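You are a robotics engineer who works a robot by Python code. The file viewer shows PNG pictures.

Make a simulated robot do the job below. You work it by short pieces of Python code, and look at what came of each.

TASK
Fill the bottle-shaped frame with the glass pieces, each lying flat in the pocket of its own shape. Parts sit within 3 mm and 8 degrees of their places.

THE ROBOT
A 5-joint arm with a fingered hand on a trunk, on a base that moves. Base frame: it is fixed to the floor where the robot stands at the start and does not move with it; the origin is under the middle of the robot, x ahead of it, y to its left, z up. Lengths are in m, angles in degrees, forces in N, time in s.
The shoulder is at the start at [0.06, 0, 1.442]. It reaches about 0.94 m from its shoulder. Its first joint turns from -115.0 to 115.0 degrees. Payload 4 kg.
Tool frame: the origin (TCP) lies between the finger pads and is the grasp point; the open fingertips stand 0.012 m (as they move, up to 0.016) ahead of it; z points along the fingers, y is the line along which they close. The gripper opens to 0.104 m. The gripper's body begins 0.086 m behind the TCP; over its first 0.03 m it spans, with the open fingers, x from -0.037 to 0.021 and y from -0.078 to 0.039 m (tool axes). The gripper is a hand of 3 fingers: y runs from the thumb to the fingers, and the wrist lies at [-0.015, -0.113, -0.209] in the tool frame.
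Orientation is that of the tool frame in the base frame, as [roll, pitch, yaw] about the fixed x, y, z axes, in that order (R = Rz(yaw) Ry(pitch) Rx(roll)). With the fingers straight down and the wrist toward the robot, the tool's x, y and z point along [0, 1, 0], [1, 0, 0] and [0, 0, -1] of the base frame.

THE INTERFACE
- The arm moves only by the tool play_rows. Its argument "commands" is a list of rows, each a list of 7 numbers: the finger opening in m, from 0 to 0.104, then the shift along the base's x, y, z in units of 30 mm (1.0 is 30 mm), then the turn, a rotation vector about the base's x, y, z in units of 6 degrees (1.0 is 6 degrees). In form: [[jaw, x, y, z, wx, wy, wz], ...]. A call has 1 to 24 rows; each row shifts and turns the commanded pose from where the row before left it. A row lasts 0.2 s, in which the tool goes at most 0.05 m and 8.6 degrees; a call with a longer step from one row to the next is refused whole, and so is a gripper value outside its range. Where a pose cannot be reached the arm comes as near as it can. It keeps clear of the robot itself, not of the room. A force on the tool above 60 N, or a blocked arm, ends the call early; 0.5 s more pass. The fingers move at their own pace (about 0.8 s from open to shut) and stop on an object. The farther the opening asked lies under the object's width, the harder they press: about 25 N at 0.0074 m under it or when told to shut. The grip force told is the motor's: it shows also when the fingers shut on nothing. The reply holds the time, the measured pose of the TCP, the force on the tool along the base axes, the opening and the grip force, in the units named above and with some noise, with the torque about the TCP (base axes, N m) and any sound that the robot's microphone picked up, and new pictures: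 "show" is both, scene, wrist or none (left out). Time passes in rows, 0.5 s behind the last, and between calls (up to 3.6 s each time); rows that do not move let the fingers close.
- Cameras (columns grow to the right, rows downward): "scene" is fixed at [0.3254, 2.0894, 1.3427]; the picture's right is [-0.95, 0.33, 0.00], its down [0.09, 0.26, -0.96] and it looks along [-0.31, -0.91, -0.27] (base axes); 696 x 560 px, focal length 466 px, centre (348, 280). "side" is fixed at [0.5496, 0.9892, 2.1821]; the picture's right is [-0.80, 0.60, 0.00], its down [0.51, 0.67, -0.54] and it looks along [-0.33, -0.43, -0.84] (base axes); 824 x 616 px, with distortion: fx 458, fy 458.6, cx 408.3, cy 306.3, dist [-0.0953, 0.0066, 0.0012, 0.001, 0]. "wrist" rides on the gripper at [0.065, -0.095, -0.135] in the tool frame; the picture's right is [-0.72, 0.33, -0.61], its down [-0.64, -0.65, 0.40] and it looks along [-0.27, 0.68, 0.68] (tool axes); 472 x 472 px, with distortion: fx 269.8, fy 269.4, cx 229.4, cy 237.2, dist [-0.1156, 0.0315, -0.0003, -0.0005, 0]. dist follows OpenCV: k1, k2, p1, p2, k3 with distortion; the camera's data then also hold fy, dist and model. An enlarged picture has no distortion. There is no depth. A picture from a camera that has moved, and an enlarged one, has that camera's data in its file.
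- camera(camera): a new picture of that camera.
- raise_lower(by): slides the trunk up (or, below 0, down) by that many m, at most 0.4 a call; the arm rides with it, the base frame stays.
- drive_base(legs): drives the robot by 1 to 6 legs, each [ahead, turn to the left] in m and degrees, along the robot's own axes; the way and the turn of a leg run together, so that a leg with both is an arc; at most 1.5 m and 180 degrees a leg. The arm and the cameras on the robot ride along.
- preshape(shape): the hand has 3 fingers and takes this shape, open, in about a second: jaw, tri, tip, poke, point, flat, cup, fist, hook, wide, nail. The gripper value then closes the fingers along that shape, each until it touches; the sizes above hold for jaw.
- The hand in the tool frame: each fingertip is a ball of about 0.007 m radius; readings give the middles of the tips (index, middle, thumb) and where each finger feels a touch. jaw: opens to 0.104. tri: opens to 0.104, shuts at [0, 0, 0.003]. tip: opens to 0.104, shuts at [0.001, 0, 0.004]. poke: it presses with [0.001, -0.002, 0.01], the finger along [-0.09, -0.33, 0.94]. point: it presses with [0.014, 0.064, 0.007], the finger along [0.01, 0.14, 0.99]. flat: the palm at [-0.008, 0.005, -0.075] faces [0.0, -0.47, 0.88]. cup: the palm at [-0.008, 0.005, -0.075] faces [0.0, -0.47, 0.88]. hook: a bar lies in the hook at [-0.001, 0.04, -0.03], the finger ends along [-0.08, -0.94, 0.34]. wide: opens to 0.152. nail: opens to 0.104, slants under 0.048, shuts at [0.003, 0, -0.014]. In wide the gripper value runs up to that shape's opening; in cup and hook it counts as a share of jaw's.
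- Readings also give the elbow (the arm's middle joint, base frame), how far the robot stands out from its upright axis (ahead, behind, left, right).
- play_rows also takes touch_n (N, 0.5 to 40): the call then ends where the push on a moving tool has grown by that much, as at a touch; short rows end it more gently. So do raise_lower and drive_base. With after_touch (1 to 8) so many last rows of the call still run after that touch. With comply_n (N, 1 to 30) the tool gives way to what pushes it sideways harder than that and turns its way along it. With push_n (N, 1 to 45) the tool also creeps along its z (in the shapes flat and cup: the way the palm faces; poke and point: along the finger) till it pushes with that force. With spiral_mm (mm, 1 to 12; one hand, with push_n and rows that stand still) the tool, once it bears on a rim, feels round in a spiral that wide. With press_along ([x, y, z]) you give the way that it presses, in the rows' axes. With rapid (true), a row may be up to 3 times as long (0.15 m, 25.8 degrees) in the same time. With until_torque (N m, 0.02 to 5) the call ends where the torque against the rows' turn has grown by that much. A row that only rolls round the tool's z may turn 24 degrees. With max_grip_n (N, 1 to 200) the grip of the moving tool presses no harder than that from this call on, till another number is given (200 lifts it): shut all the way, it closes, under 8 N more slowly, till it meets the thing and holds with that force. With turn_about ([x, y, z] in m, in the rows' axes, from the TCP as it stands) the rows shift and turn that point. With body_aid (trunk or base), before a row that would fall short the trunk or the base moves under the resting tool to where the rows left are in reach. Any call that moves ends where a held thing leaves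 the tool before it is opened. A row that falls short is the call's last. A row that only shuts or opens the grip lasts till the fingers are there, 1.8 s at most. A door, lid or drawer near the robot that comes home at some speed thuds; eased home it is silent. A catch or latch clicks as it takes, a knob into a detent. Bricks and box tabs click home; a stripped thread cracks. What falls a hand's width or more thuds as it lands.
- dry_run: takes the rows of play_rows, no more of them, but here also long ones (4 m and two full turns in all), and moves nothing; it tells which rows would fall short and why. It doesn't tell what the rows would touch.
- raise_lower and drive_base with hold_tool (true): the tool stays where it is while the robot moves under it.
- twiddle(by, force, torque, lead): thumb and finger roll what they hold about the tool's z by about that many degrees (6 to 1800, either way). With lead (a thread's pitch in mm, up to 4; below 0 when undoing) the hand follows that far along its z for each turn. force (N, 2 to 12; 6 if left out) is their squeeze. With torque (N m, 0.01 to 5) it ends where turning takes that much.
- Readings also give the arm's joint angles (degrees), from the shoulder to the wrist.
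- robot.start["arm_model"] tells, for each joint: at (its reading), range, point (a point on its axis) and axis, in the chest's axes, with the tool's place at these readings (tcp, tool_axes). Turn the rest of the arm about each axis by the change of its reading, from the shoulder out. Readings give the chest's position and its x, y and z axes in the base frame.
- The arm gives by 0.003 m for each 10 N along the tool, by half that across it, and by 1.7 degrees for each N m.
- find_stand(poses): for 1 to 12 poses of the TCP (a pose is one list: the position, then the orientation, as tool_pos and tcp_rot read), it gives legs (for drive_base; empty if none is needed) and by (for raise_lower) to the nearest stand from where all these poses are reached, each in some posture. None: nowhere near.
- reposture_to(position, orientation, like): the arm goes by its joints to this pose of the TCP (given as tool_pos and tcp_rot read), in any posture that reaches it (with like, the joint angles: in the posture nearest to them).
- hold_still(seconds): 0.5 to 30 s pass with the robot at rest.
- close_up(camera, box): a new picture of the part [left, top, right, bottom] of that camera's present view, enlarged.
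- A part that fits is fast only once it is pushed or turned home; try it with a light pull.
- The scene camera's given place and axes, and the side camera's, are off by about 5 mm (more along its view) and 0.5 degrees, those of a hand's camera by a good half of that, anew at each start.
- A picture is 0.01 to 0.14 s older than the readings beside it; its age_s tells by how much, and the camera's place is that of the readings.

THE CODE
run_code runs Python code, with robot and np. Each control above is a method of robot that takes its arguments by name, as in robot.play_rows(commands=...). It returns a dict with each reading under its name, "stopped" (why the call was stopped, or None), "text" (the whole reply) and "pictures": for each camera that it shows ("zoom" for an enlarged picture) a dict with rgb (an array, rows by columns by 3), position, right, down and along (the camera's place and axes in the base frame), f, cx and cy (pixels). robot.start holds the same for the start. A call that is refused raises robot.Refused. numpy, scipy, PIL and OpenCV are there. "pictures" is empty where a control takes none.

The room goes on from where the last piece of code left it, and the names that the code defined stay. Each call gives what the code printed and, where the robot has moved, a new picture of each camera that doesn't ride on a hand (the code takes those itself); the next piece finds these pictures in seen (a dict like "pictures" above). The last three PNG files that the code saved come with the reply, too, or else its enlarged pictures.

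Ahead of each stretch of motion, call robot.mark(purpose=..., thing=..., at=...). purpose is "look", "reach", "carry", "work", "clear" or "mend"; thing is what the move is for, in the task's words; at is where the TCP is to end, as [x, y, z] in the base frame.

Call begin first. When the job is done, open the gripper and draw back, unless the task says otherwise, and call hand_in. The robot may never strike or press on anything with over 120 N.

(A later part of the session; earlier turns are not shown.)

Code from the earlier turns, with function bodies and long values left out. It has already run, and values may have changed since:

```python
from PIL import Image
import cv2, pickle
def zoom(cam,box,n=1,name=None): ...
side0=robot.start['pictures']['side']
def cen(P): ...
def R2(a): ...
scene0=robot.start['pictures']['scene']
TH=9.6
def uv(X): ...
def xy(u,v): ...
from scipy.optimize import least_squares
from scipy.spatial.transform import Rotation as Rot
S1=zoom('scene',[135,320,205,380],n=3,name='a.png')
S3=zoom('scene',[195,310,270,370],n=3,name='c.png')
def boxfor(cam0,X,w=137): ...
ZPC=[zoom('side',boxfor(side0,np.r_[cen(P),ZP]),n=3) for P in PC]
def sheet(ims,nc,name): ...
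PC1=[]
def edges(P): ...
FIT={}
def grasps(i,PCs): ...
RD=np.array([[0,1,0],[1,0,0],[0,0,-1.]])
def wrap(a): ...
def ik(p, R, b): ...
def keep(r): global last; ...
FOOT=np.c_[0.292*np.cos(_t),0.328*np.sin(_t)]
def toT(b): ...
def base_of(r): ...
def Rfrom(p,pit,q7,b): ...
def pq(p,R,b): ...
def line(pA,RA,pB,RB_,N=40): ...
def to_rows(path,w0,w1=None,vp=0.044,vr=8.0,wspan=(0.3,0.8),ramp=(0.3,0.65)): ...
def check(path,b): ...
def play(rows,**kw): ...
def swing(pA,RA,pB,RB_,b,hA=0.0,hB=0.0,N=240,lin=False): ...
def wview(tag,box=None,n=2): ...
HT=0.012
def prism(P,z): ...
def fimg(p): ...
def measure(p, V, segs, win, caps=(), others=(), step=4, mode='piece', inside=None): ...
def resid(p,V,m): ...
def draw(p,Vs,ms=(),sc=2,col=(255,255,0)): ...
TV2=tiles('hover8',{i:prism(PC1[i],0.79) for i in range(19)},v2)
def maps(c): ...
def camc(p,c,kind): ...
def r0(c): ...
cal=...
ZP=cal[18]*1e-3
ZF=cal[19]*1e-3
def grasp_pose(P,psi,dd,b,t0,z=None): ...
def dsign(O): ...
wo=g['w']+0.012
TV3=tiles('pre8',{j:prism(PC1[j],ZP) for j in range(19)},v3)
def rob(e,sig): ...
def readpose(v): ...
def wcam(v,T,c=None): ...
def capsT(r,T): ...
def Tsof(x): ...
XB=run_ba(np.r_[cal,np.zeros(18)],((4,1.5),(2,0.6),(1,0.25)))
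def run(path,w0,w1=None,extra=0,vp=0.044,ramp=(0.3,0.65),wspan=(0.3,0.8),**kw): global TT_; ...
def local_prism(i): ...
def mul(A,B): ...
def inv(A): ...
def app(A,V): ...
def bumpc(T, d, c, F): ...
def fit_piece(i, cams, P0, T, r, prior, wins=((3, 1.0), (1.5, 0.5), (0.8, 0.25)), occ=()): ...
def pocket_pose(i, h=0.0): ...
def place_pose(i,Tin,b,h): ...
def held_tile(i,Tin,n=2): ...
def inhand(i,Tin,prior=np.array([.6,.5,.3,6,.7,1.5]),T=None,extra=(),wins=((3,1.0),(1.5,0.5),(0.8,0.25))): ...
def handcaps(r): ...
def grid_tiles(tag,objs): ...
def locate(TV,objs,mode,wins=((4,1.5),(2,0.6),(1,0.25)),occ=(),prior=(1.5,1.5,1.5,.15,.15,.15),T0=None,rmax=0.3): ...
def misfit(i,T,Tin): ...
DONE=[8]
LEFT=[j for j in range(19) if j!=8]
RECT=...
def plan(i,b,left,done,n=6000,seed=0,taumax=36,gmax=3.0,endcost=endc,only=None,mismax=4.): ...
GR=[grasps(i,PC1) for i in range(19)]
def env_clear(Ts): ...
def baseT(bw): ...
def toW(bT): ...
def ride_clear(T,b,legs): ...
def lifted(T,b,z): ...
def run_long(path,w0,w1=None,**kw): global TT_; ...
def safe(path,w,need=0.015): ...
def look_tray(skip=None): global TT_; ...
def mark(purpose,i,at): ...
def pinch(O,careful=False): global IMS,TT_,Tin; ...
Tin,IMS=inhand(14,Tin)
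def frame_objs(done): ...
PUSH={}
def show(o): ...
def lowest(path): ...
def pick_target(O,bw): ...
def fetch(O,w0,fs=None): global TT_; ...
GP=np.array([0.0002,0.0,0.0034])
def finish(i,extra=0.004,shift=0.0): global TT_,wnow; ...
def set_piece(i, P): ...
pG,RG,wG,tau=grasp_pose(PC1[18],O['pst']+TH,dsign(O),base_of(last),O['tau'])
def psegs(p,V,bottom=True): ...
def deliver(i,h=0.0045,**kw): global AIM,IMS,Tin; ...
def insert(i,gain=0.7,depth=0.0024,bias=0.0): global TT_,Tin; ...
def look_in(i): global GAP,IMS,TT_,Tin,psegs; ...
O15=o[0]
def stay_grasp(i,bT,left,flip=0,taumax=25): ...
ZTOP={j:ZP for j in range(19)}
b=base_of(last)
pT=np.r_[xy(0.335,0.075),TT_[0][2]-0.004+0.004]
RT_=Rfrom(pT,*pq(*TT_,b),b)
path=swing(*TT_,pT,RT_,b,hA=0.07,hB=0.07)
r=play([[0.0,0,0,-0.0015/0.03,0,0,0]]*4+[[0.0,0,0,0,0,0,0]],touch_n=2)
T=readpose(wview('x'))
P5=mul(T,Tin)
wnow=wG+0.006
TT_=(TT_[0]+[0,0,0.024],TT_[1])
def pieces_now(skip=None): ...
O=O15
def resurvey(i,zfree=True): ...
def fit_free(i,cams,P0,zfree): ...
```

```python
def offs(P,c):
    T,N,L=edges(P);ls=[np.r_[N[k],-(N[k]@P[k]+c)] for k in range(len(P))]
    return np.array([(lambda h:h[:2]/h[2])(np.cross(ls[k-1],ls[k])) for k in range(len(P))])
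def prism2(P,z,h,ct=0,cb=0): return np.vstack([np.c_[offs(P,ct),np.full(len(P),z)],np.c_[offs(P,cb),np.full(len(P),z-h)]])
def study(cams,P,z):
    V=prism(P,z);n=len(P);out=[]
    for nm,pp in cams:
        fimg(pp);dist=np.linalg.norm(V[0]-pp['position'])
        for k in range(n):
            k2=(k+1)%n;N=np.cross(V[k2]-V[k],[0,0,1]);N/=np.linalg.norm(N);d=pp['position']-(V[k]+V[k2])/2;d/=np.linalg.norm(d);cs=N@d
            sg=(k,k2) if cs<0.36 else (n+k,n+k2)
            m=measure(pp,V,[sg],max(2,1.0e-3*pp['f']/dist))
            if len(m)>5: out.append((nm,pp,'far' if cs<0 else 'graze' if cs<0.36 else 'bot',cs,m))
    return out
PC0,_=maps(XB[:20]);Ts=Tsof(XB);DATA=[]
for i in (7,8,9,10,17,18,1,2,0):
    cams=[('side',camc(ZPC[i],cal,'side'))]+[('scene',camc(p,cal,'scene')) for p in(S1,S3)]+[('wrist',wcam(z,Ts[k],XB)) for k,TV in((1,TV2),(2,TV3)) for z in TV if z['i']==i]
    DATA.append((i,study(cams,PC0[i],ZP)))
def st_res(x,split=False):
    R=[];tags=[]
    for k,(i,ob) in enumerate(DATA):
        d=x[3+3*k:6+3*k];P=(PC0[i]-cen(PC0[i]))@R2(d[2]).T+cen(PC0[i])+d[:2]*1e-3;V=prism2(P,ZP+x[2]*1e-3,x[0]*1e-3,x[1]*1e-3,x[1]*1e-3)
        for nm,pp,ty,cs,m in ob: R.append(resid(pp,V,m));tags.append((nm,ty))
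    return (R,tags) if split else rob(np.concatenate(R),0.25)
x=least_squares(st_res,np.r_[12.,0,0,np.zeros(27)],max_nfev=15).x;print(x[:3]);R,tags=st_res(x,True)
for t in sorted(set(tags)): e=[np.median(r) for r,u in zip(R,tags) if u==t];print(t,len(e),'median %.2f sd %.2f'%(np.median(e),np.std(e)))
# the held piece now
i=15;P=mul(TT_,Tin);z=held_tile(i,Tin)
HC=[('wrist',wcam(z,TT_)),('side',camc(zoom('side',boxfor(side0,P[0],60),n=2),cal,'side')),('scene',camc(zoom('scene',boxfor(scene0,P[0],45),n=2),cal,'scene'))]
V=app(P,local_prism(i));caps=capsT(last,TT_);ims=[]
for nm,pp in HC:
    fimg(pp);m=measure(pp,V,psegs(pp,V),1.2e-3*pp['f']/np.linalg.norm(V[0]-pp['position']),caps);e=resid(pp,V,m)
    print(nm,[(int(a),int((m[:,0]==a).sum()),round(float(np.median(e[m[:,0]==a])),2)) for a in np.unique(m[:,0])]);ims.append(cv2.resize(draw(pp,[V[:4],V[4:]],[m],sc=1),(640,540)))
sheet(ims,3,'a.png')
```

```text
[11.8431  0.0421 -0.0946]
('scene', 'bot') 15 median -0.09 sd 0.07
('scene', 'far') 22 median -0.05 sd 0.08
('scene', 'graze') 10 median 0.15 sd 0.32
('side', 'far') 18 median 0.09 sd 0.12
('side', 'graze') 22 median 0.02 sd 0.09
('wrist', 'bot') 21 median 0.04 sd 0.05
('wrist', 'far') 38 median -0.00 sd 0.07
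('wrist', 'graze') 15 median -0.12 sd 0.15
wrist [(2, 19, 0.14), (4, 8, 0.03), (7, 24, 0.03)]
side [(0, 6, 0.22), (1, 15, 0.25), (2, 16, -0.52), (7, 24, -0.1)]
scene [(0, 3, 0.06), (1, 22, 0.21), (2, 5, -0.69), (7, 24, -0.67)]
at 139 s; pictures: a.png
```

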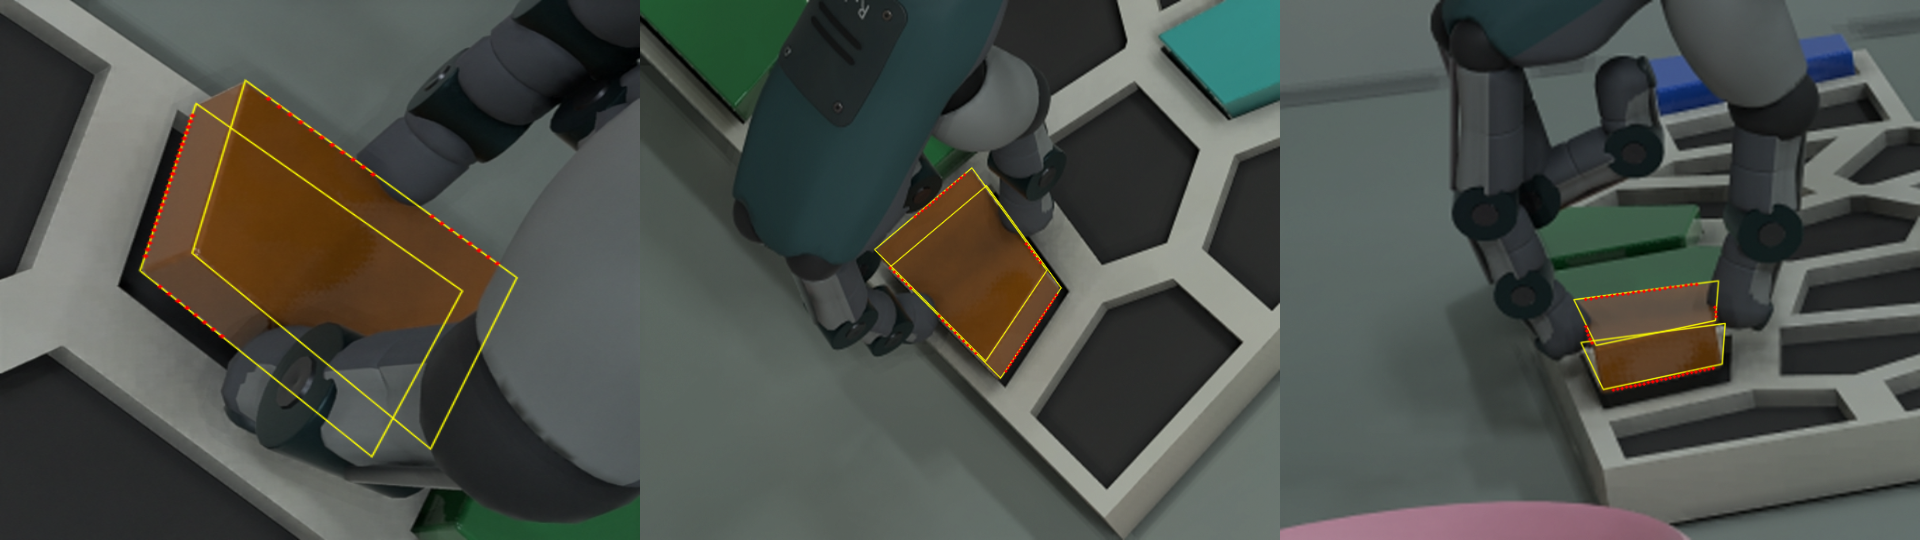

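```python
HT_=HT
def local_prism(i):
    V=prism(PC1[i]-cen(PC1[i]),0.0);V[len(V)//2:,2]+=0.00012;return V
def fixed_cams(X):
    out=[camc(zoom('side',boxfor(side0,X,70)),cal,'side'),camc(zoom('scene',boxfor(scene0,X,50)),cal,'scene')]
    for c_ in out: fimg(c_)
    return out
def look_frame(i,done,side=True,wins=((3,1.2),(1.5,0.5),(1,0.25))):
    global TT_,Tin,IMS
    objs,occ0=frame_objs(done);v,TV=grid_tiles('f',objs)
    T,MS=locate(TV,objs,'pocket',occ=lambda T:occ0+[app(mul(T,Tin),local_prism(i))],prior=(2,2,2,.15,.15,.15),wins=wins);print('   true-aim',((T[0]-TT_[0])*1e3).round(2),np.degrees(Rot.from_matrix(T[1]@TT_[1].T).as_rotvec()).round(2))
    TT_=T
    Tin,IMS=inhand(i,Tin,T=T,extra=fixed_cams(T[0]),wins=((2,0.7),(1,0.3),(0.8,0.25)),prior=np.array([.4,.4,.4,3,.6,1.2]))
    sheet([cv2.resize(x,(640,540)) for x in IMS],3,'a.png')
    return misfit(i,T,Tin)
def look_in(i):
    global TT_,Tin,IMS,psegs,GAP
    objs,occ0=frame_objs(DONE);v,TV=grid_tiles('f',objs)
    T,MS=locate(TV,objs,'pocket',occ=lambda T:occ0+[app(mul(T,Tin),local_prism(i))],prior=(2,2,2,.15,.15,.15),wins=((3,1.2),(1.5,0.5),(1,0.25)));TT_=T
    z=held_tile(i,Tin);fimg(z);cams=[wcam(z,T)]+fixed_cams(T[0])
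    ps=psegs;psegs=lambda p,V,bottom=True:ps(p,V,False)
    try: P,MS=fit_piece(i,cams,mul(T,Tin),T,last,np.array([.4,.3,.3,2,.6,.8]),wins=((2,0.7),(0.8,0.25)))
    finally: psegs=ps
    V=app(P,local_prism(i));n=len(V)//2;IMS=[draw(pp,[V[:n]],[m],sc=1) for pp,m in zip(cams,MS)];GAP,low=misfit(i,T,mul(inv(T),P))
    return V[n:,2].max()-ZF
def put(i,lim=-0.0008,depth=0.0036,bias=0.0,**kw):
    hi=insert(i,depth=depth,bias=bias);print('highest corner %.1f gap %.2f'%(hi*1e3,GAP*1e3));sheet([cv2.resize(x,(640,540)) for x in IMS],3,'a.png')
    if hi<lim-0.0005 or hi<lim and GAP>0 or hi<0.0003 and GAP>0.0004: finish(i,**kw)
    else: print('NOT RELEASED')
look_frame(15,DONE)
put(15)
```

```text
locate [-0.79 -0.07 -0.28 -0.05 -0.02 -0.05] sd [0.08 0.07 0.16 0.07 0.12 0.05] n 540 med -0.05 mad 0.06 out 0.00
   true-aim [-0.  0.  0.] [-0.  0.  0.]
piece [ 0.4  -0.1  -0.66 -0.69  0.08 -0.11] sd [0.13 0.14 0.12 0.26 0.43 0.4 ] n [50, 57, 52] med 0.01 mad 0.06 out 0.00
   off [0.39 0.99 3.74] rot [ 0.85  0.45 -0.13] gaps [1.43 1.87 0.24 0.29] low 3.3
insert [-0.43 -0.92 -7.31] [ 0. -0.  0.] tilt 0.9
t 140.9 [0.7351, 0.1083, 0.8119] [179.7, 3.3, 102.6] F [0.0, -0.8, 0.4] w 0.0261 g 8.1 tips [0.0014, 0.0197, 0.0041] [0.0012, -0.0229, 0.0027] q [-75.9, 64.1, 0.0, 61.3, 0.0, 17.1, -5.6] chest [ -0.0244   0.0483 -67.8773   1.0814] STOP stopped in row 7: the force on the tool changed by as much as was asked; the commanded pose now lies on the row's line, as far along as the tool got
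locate [-0.26 -0.34 -1.17 -0.15 -0.02 -0.11] sd [0.07 0.07 0.15 0.07 0.12 0.05] n 500 med -0.05 mad 0.06 out 0.00
piece [-0.06  0.07  0.08 -0.44  0.08  0.05] sd [0.14 0.22 0.19 0.51 0.49 0.43] n [18, 32, 27] med -0.01 mad 0.08 out 0.00
   off [ 0.52  0.35 -3.17] rot [ 0.42  0.52 -0.07] gaps [1.5  1.24 0.32 0.92] low -3.4
highest corner -2.7 gap 0.32
t 143.5 [0.7352, 0.1098, 0.8794] [179.6, 3.3, 102.6] F [-0.6, 0.6, -0.2] w 0.0351 g 0.1 tips [0.0001, 0.0252, 0.0053] [-0.0009, -0.0272, 0.0024] q [-76.0, 57.2, 0.0, 62.8, 0.0, 22.4, -5.5] chest [ -0.0243   0.0483 -67.872    1.0814] 
seated? shift [0.6 0.2 0.3] tilt [-0.8 -0.2  0.2] [66, 39]
at 143 s; pictures: scene, side, a.png, b.png
```

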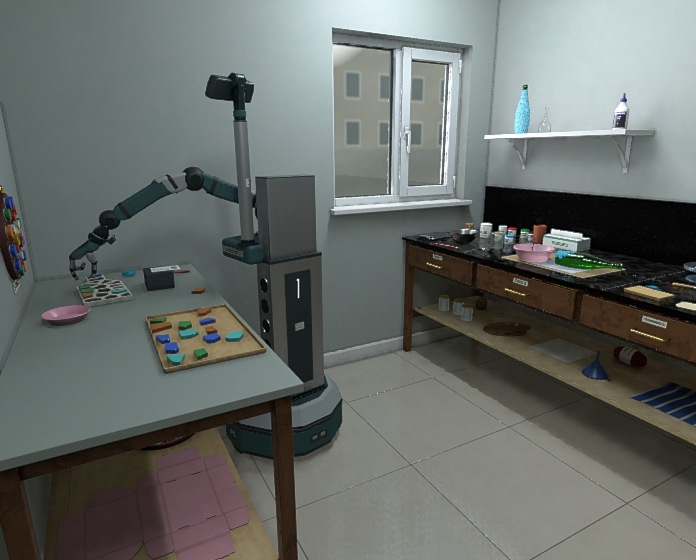

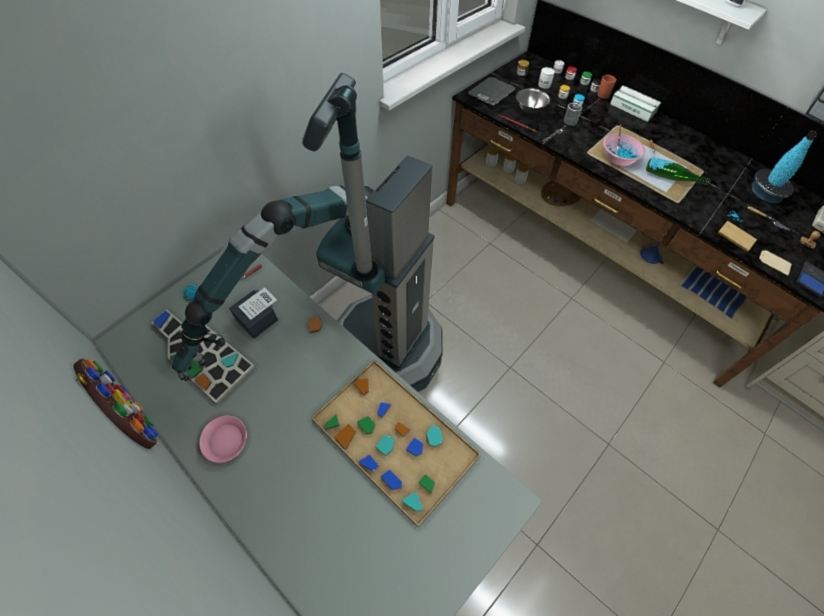

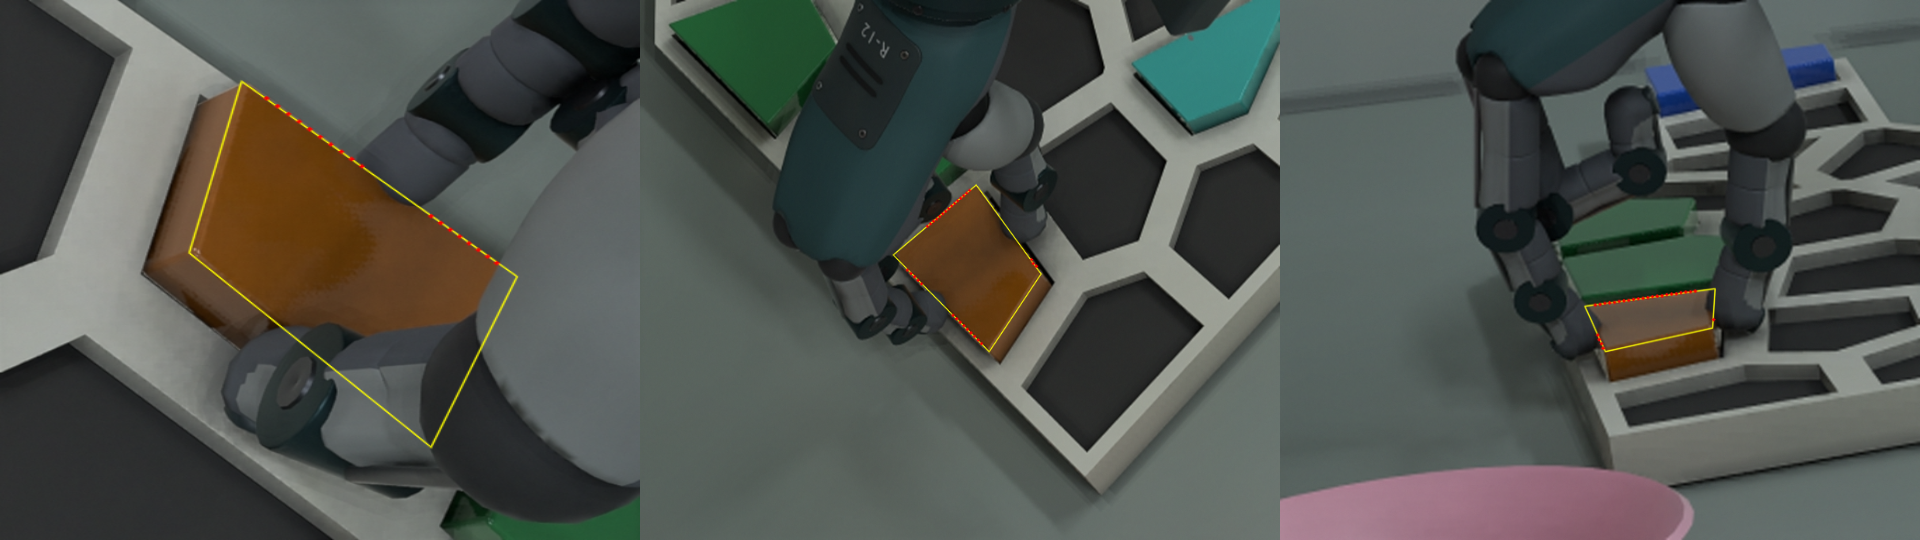

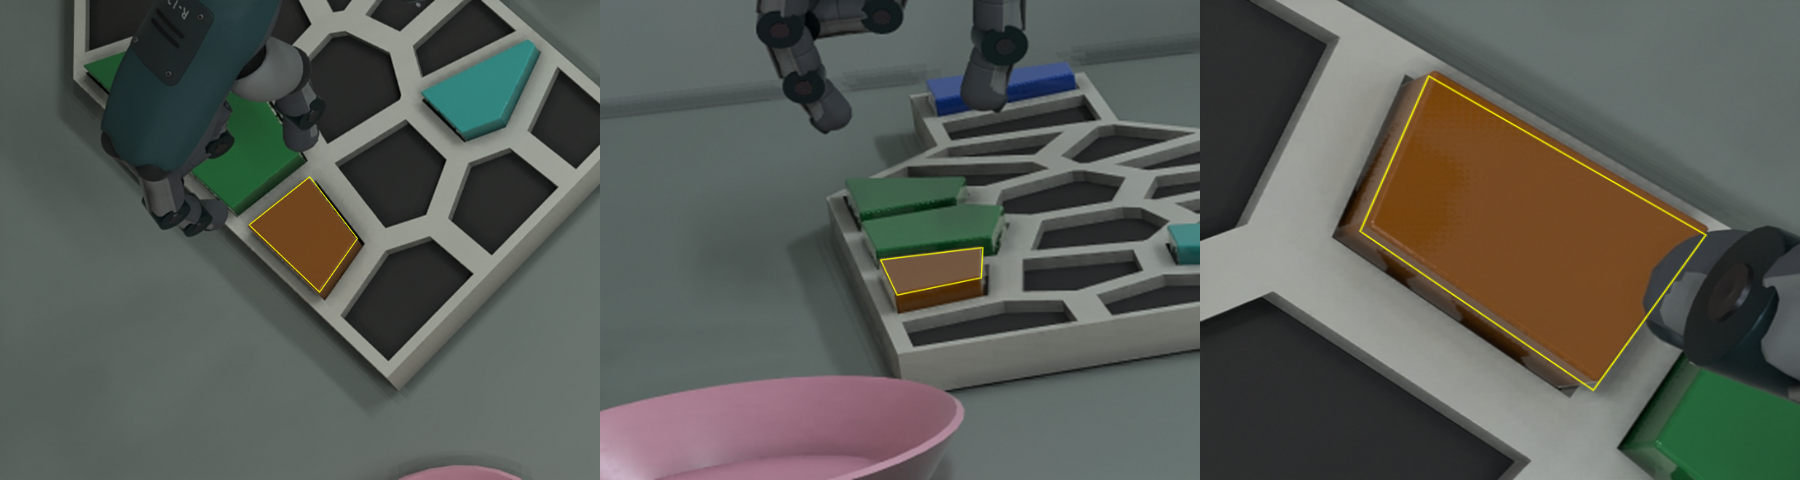

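```python
PUSH[5]=True;GR[5]=grasps(5,PC1)
_gp=grasp_pose
def grasp_pose(P,psi,dd,b,t0,z=None):
    if z is None: z=ZTOP[int(np.argmin([np.linalg.norm(cen(P)-cen(Q))+(0 if j in LEFT else 9) for j,Q in enumerate(PC1)]))]
    return _gp(P,psi,dd,b,t0,z)
def after_pinch(i):
    global TT_,Tin,IMS
    P0=(np.r_[cen(PC1[i]),ZTOP[i]],np.eye(3));good=False
    try:
        T,MS=look_tray(skip=i);good=sum(len(m) for _,_,m in MS)>60
        if good: TT_=T
    except Exception as ex: print('no landmarks',ex)
    if not good: T=readpose(wview('x'));TT_=(0.7*TT_[0]+0.3*T[0],T[1])
    ex=fixed_cams(P0[0]);z=held_tile(i,mul(inv(TT_),P0));fimg(z);cams=[wcam(z,TT_)]+(ex if good else [])
    P,MS=fit_piece(i,cams,P0,TT_,last,np.array([2,1.5,.25 if good else .6,.5,.4,4]))
    Tin=mul(inv(TT_),P);V=app(P,local_prism(i));n=len(V)//2
    IMS=[cv2.resize(draw(pp,[V[:n]],[m],sc=1),(600,500)) for pp,m in zip([cams[0]]+ex,MS+[[],[]])];sheet(IMS,3,'c.png')
    G=TT_[0]+TT_[1]@GP;print('   pinch height over underside %.1f'%((G[2]-(P[0][2]-HT))*1e3))
bT=toT(base_of(last))
o=plan(5,bT,LEFT,DONE,n=20000,seed=1,taumax=38)
for x in o[:4]: show(x)
```

```text
p5 cost 16.1 g 0.2(a2 off3 vm9 cl1000) tau -17 flip 1 psf 8 az 35/-13 rho 0.52/0.65 mis 0.0 [[0.0, -33.85], [0.15, 45.53]] [ -0.01  -0.1  -65.8 ] [[-0.37, -32.65], [0.0, 51.21]] [ -0.06   0.26 -47.24]
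      room index/thumb [22.8 36.3]
p5 cost 24.2 g 0.3(a4 off3 vm16 cl1000) tau -18 flip 1 psf 5 az 31/-18 rho 0.44/0.66 mis -0.7 [[0.0, -63.24], [0.16, 125.04]] [  0.01  -0.08 -15.67] [[-0.6, -45.55], [0.45, 107.7]] [-0.06  0.24 46.48]
      room index/thumb [27.  42.4]
p5 cost 25.3 g 1.6(a22 off0 vm7 cl1000) tau -16 flip 1 psf -10 az 18/-30 rho 0.45/0.66 mis 0.8 [[0.0, -26.95], [0.03, 56.45], [0.0, -9.48]] [ -0.01   0.02 -57.45] [[-0.55, 7.24], [0.37, 83.4]] [ 0.    0.41 33.2 ]
      room index/thumb [15.3 47.7]
at 143 s; pictures: none, as the robot has not moved
```

```python
b=base_of(last);ims=[]
for cam,c0,w in(('side',side0,170),('scene',scene0,170)):
    p=camc(zoom(cam,boxfor(c0,np.r_[b[:2],0.12],w)),cal,cam)
    rings=[app(baseT(b),np.c_[FOOT,np.full(len(FOOT),z)]) for z in(0.04,0.18)]
    sh=np.array([np.r_[xy(0.34,v),0.215] for v in(-0.4,0.95)])
    ims.append(cv2.resize(draw(p,rings+[sh],sc=1),(900,700)))
sheet(ims,2,'a.png')
```

```text
at 143 s; pictures: a.png
```

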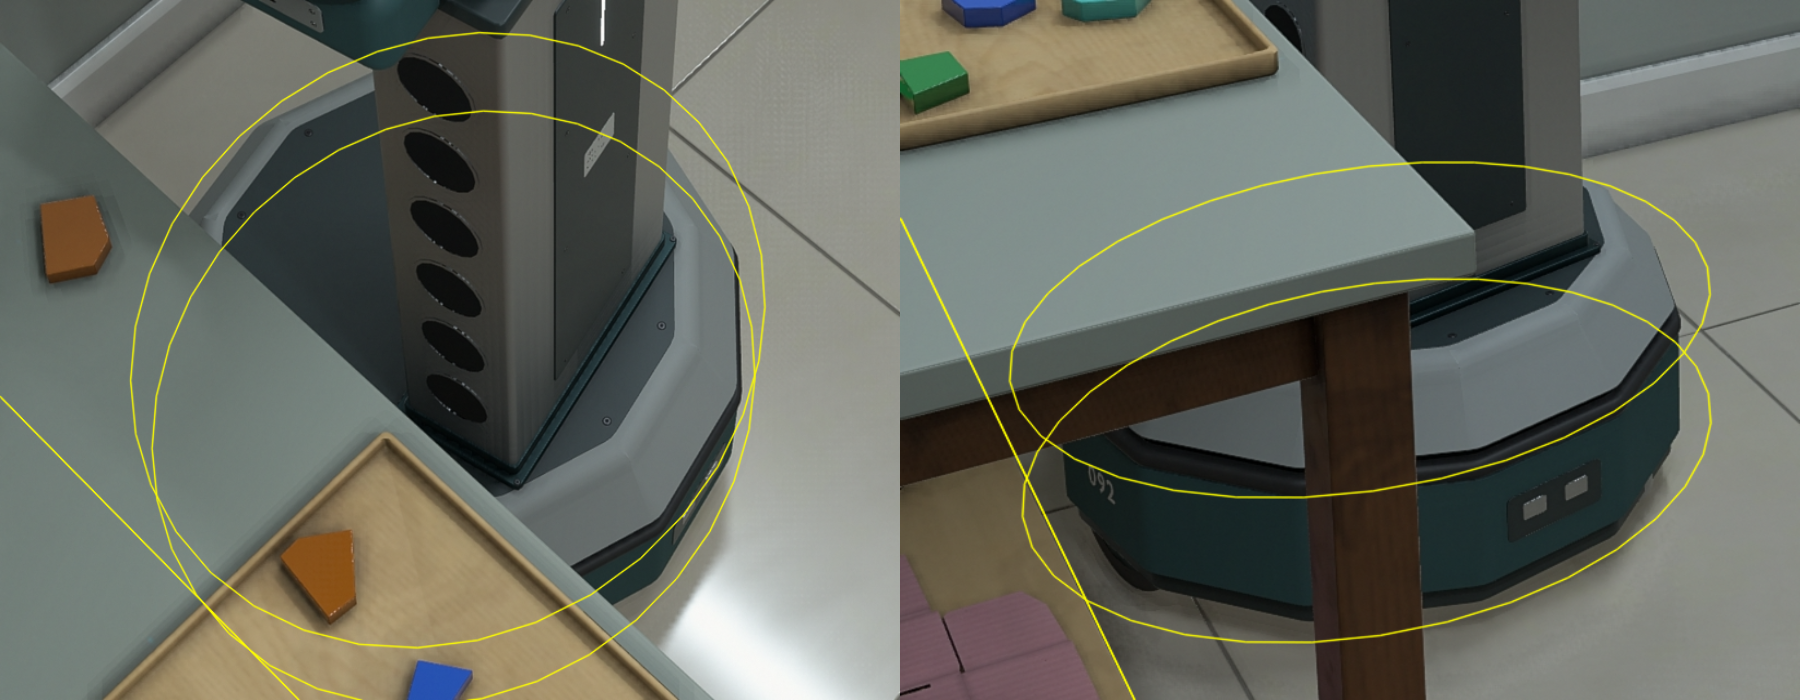

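```python
RECT[0]=(0.356,1.2,-0.6,0.97)
o=plan(5,bT,LEFT,DONE,n=40000,seed=2,taumax=38)
for x in o[:4]: show(x)
```

```text
p5 cost 13.0 g 0.1(a4 off2 vm11 cl1000) tau -16 flip 1 psf 5 az 33/-15 rho 0.51/0.66 mis 0.0 [[0.13, -18.97], [0.0, 31.09]] [ -0.01  -0.08 -65.35] [[-0.4, -50.24]] [  -0.01    0.3  -115.59]
      room index/thumb [22.1 38.4]
p5 cost 13.8 g 0.3(a4 off3 vm10 cl1000) tau -16 flip 1 psf 5 az 33/-16 rho 0.52/0.66 mis 0.0 [[0.0, -33.96], [0.14, 41.87]] [ -0.02  -0.08 -69.56] [[-0.4, -44.56]] [  -0.      0.31 -114.12]
      room index/thumb [21.1 37.6]
p5 cost 14.3 g 0.2(a7 off1 vm13 cl1000) tau -8 flip 1 psf 2 az 39/-9 rho 0.50/0.65 mis 0.0 [[0.17, -20.85], [0.0, 56.73]] [ -0.01  -0.12 -41.6 ] [[0.0, -34.28], [-0.34, -25.5]] [  -0.02    0.22 -101.37]
      room index/thumb [21.4 40.6]
p5 cost 14.4 g 0.1(a4 off1 vm12 cl1000) tau -25 flip 1 psf 5 az 24/-25 rho 0.50/0.64 mis 0.0 [[0.07, -2.32]] [ -0.    -0.02 -79.79] [[-0.46, -20.67], [0.01, 36.41]] [  0.     0.43 -64.06]
      room index/thumb [23.1 39.2]
at 143 s; pictures: none, as the robot has not moved
```

```python
for x in o[:6]:
    Tg,w_=pick_target(x,toW(x['b1']));Tp=mul(pocket_pose(5,-0.003),inv(mul(inv(Tg),(np.r_[cen(PC1[5]),ZTOP[5]],np.eye(3)))))
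    print(round(x['tau']),np.round(env_clear([Tg]),3),np.round(env_clear([Tp]),3),ik(*Tg,toW(x['b1']))[0].round(0),ik(*Tp,toW(x['b2']))[0].round(0))
```

```text
-16 [0.082 0.447] [0.142 0.173] [-98.  49.  98.  73. 154.] [-100.   72.   47.   21.  -26.]
-16 [0.083 0.448] [0.141 0.173] [-102.   51.   95.   75.  154.] [-99.  71.  48.  21. -26.]
-8 [0.079 0.458] [0.137 0.173] [-81.  48.  99.  71. 166.] [-92.  68.  54.  20. -14.]
-25 [0.083 0.432] [0.151 0.173] [-103.   50.   99.   76.  141.] [-39.  67.  59.  10. -38.]
-20 [0.081 0.439] [0.141 0.174] [-105.   53.   90.   78.  149.] [-92.  72.  47.  19. -31.]
-26 [0.084 0.433] [0.151 0.173] [-102.   50.   99.   75.  141.] [-37.  72.  48.  16. -39.]
at 143 s; pictures: none, as the robot has not moved
```

```python
def good_swing(TA,TB,b,hA,hB):
    for ex in(0,0.04,0.08,0.12,0.16):
        path=swing(*TA,*TB,b,hA=hA+ex,hB=hB+ex)
        if env_clear(path[::4])[0]>min(0.03,env_clear([TA])[0]-0.003,env_clear([TB])[0]-0.003): return path
    return path
def approach(O,w0):
    global wo,pG,RG,wG
    i=O['i'];b=base_of(last)
    pG,RG,wG,tau=grasp_pose(PC1[i],O['pst']+TH,dsign(O),b,O['tau']);wo=wG+2*min(0.006,max(O['cl']-0.0015,0.002))
    if abs(wo-w0)<0.0032 and wo!=w0: wo=w0 if wG+0.007<w0<wG+2*(O['cl']-0.002) else (w0+0.0032 if w0+0.0032<wG+2*(O['cl']-0.002) else wo)
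    print('grasp tau %.1f w %.1f open %.1f'%(tau,wG*1e3,wo*1e3),ik(pG,RG,b)[0].round(0))
    pB=pG+[0,0,0.016];far=np.linalg.norm((pB-TT_[0])[:2])+0.2*Rot.from_matrix(RG@TT_[1].T).magnitude()
    path=good_swing(TT_,(pB,RG),b,(max(0.0,0.89-TT_[0][2])*1.3 if far>0.08 else -0.01),0.08 if far>0.08 else 0.025)
    lw=lowest(path);assert lw.min()>min(lw[-1],lw[0])-0.001,lw.min()
    safe(path,w0);n=len(to_rows(path,w0,vp=0.048))
    return run(path,w0,wo,vp=0.048 if far>0.08 else 0.03,extra=1) if n<24 else run_long(path,w0,wo)
def prepare_ride(Tend,bendT,legs,w0,w1=None,fs=(1,0.85,0.7,0.55,0,0.4,0.25)):
    b=base_of(last);Tl=mul(baseT(b),mul(inv(baseT(toW(bendT))),Tend))
    for f in fs:
        for z in(0.878,0.93):
            A=lifted(TT_,b,max(z,TT_[0][2]) if f==0 else z);B=lifted(Tl,b,z);pp=swing(*A,*B,b,lin=True,N=21);T=pp[int(round(f*20))]
            asis=f==0 and TT_[0][2]>z-0.012
            if asis: T=TT_
            bx,wl=ride_clear(T,b,legs)
            if bx<0.035 or wl<0.06: continue
            if asis: print('ride as is, box %.2f wall %.2f'%(bx,wl));return
            path=line(*TT_,*T) if f==0 else good_swing(TT_,T,b,max(0.0,0.9-TT_[0][2])*1.3,0.0)
            c=check(path,b)
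            if min(env_clear(path[::4]))<0.02 or 'q min' not in c or 'LIMIT' in c or len(to_rows(path,w0,vp=0.0495,vr=8.4,ramp=(0.4,0.8)))>24: continue
            print('ride f',f,'z',z,'box %.2f wall %.2f'%(bx,wl));safe(path,w0);run_long(path,w0,w1);return
    raise Exception('no ride pose')
def hover(i,h=0.005):
    b=base_of(last);Tp,tl=place_pose(i,Tin,b,h);print('tilt %.1f'%tl,ik(*Tp,b)[0].round(0));assert abs(tl)<6
    far=np.linalg.norm((Tp[0]-TT_[0])[:2])+0.2*Rot.from_matrix(Tp[1]@TT_[1].T).magnitude()
    path=good_swing(TT_,Tp,b,(max(0.0,0.90-TT_[0][2])*1.3 if far>0.08 else -0.01),0.08 if far>0.08 else 0.025)
    lw=lowest(path);assert lw.min()>min(lw[-1],lw[0])-0.001,lw.min()
    safe(path,0.0);rows=to_rows(path,0.0,vp=0.048)
    return run_long(path,0.0) if len(rows)>22 else run(path,0.0,vp=0.048 if far>0.08 else 0.025,extra=2)
O=o[0];fetch(O,wnow,fs=(0.5,0.35,0.7,0.85,0))
```

```text
ride f 0.35 z 0.878 box 0.04 wall 0.13
   q min [-81.  47.  63.  22.  -6.] max [-76.  57.  78.  45.  50.] box 0.083 wall 0.155 every row is in reach
t 145.9 [0.5909, 0.1686, 0.8781] [-149.8, -8.2, 53.4] F [0.7, 0.1, 0.7] w 0.0351 g 0.0 tips [0.0001, 0.0252, 0.0053] [-0.0009, -0.0272, 0.0024] q [-81.0, 47.2, 0.0, 77.9, 0.0, 44.4, 50.2] chest [ -0.0243   0.0483 -67.8773   1.0814] 
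   read-aim [-1.08 -0.63  0.1 ] [ 0.12 -0.26  0.05]
t 148.9 [0.5825, 0.1662, 0.8766] [-149.7, -8.1, 65.5] F [-0.4, -0.6, 0.4] w 0.0351 g 0.1 tips [0.0001, 0.0252, 0.0053] [-0.0009, -0.0272, 0.0024] q [-81.0, 47.2, 0.0, 77.9, 0.0, 44.4, 50.2] chest [  0.004   -0.0818 -55.7426   1.0802] 
   landed [ -0.01   -0.081 -65.343] error [-1. -2.] 0.0 clear 0.044
grasp tau -16.0 w 53.4 open 65.4 [-99.  49.  97.  73. 155.]
   q min [-99.  39.  78.  45.  50.] max [-81.  47.  98.  77. 155.] box 0.053 wall 0.304 every row is in reach
t 152.5 [0.3204, 0.134, 0.8111] [179.8, 16.0, -27.0] F [-0.4, -0.1, -0.1] w 0.064 g 0.1 tips [0.0, 0.0389, 0.0035] [-0.0005, -0.0408, 0.0024] q [-98.8, 47.2, 0.0, 97.6, 0.0, 75.2, 154.6] chest [  0.0041  -0.0816 -55.8046   1.0802] 
   read-aim [0.39 0.7  0.48] [-0.16  0.11  0.06]
locate [ 0.86  1.18 -0.2   0.01  0.    0.  ] sd [0.41 0.18 0.42 0.12 0.12 0.12] n 79 med 0.02 mad 0.03 out 0.00
   true-aim [0.79 2.08 0.28]
at 153 s; pictures: scene, side, a.png
```

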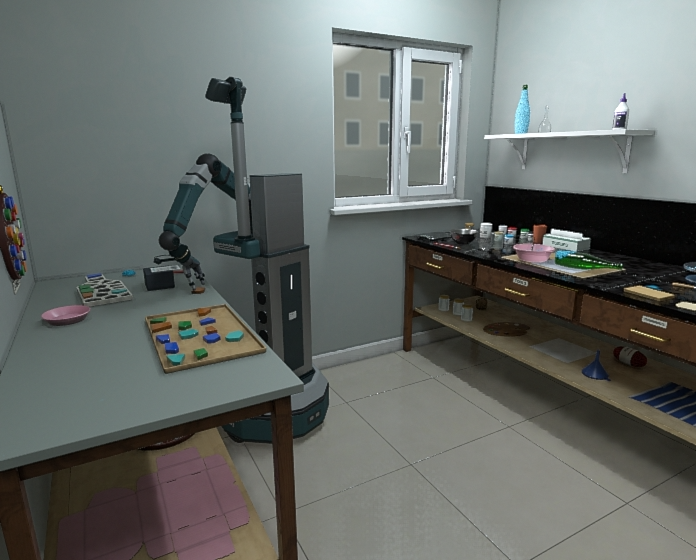

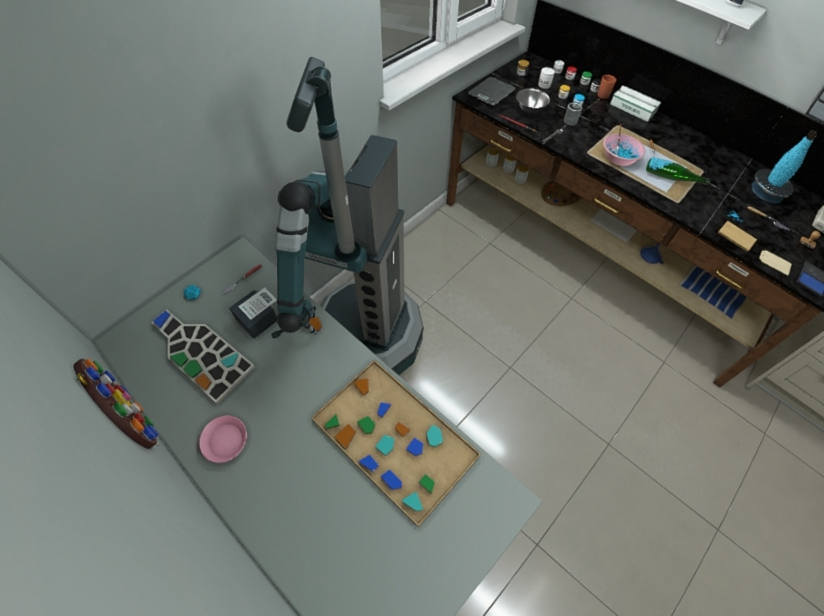

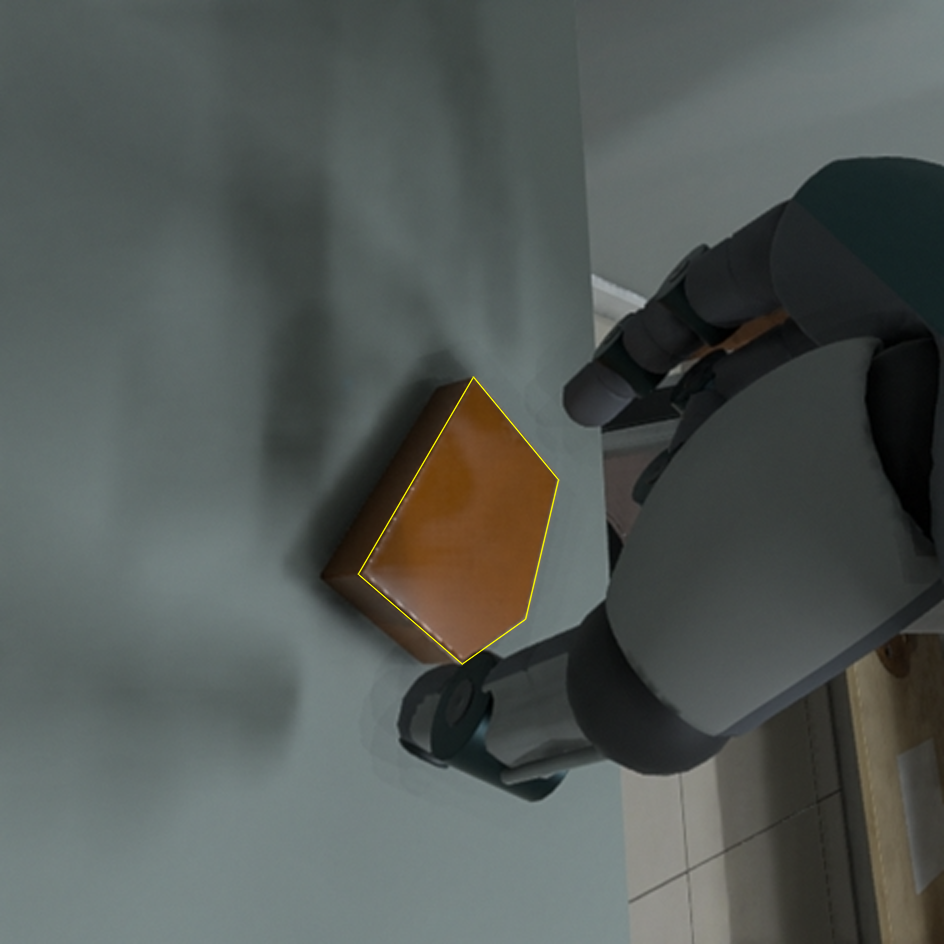

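```python
pinch(O)
assert abs(last['width']-(wG-0.0045))<0.004
g_,low=deliver(5,endcost=lambda b2:(wrap(b2[2]+90)/70)**2)
```

```text
t 154.9 [0.3194, 0.1311, 0.796] [-180.0, 16.1, -27.0] F [0.2, -1.2, 0.0] w 0.0466 g 8.3 tips [0.0007, 0.0298, 0.0041] [0.0003, -0.0348, 0.0034] q [-98.5, 48.9, 0.0, 97.9, 0.0, 73.2, 154.4] chest [  0.0039  -0.0817 -55.8046   1.0802] 
   touch [[0.0002, 0.025, 0.004], None, [-0.0004, -0.0291, 0.0031]]
no landmarks need at least one array to concatenate
piece [-0.48 -0.61  0.11 -0.01 -0.04 -0.75] sd [0.37 0.33 0.41 0.41 0.35 0.59] n [69] med -0.01 mad 0.02 out 0.00
   pinch height over underside 10.9
place plan cost 3.3 az -14.6 rho 0.67 mis -0.1 [[-0.389, -48.919]] [  -0.011    0.296 -114.324] clear 0.045
ride f 0.85 z 0.878 box 0.12 wall 0.22
   q min [-99.  40.  56.  37.   1.] max [-95.  59.  98.  77. 154.] box 0.081 wall 0.279 every row is in reach
t 160.1 [0.5619, 0.3707, 0.8777] [-170.5, -0.7, 131.1] F [-0.2, 0.6, -2.1] w 0.0478 g 8.3 tips [0.0009, 0.029, 0.0041] [-0.0014, -0.0345, 0.003] q [-98.3, 59.2, 0.0, 56.4, 0.0, 36.7, 1.5] chest [  0.0039  -0.0816 -55.8046   1.0802] 
   read-aim [-0.28 -0.85 -0.3 ] [-0.23  0.3  -0.16]
t 163.2 [0.6485, 0.1582, 0.8787] [-170.6, -0.8, 82.1] F [-0.7, 0.2, 0.2] w 0.0478 g 8.0 tips [0.0009, 0.029, 0.0041] [0.0003, -0.0343, 0.0027] q [-98.3, 59.1, 0.0, 56.6, 0.0, 36.6, 1.6] chest [  -0.0588    0.282  -104.8033    1.0812] 
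   landed [  -0.011    0.288 -114.403] error [-0. -8.] -0.1 clear 0.045
locate [-0.51 -0.39 -0.77 -0.1  -0.06 -0.01] sd [0.21 0.13 0.3  0.08 0.13 0.05] n 265 med -0.01 mad 0.05 out 0.00
   true-aim [-1.28  0.16 -0.46] [-0.09 -0.06 -0.07]
piece [-0.38  0.48 -0.36 -1.45  0.04  0.78] sd [0.17 0.15 0.19 0.38 0.39 0.44] n [68, 69, 27] med -0.03 mad 0.11 out 0.02
   off [-63.91   0.91  65.03] rot [ 14.79  10.41 -23.64] gaps [-61.14 -17.09  24.79  55.47 -24.16] low 56.9
tilt -0.7 [-100.   71.   47.   22.  -24.]
   q min [-100.   58.   47.   22.  -24.] max [-98.  71.  57.  37.   2.] box 0.116 wall 0.172 every row is in reach
t 165.1 [0.7096, 0.1637, 0.8191] [179.8, 15.2, 104.6] F [-0.4, 1.1, -1.4] w 0.0478 g 8.0 tips [0.0009, 0.029, 0.0041] [0.0005, -0.0348, 0.0033] q [-100.4, 71.0, 0.0, 46.8, 0.0, 22.6, -24.1] chest [  -0.0588    0.282  -104.8144    1.0812] 
   read-aim [0.59 0.84 0.97] [ 0.05 -0.01 -0.11]
locate [-0.74 -0.59 -0.57  0.01  0.   -0.02] sd [0.12 0.18 0.27 0.07 0.12 0.05] n 379 med -0.04 mad 0.06 out 0.00
   true-aim [-0.3   0.1  -0.09] [ 0.05  0.   -0.16]
piece [-0.12  0.3  -0.04  0.24 -0.14 -0.11] sd [0.15 0.15 0.13 0.35 0.35 0.45] n [70, 39, 48] med -0.02 mad 0.07 out 0.00
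   off [-0.47  0.41  4.39] rot [-0.33 -0.24 -0.27] gaps [0.58 1.19 1.46 1.18 0.34] low 4.3
at 165 s; pictures: scene, side, c.png, a.png
```

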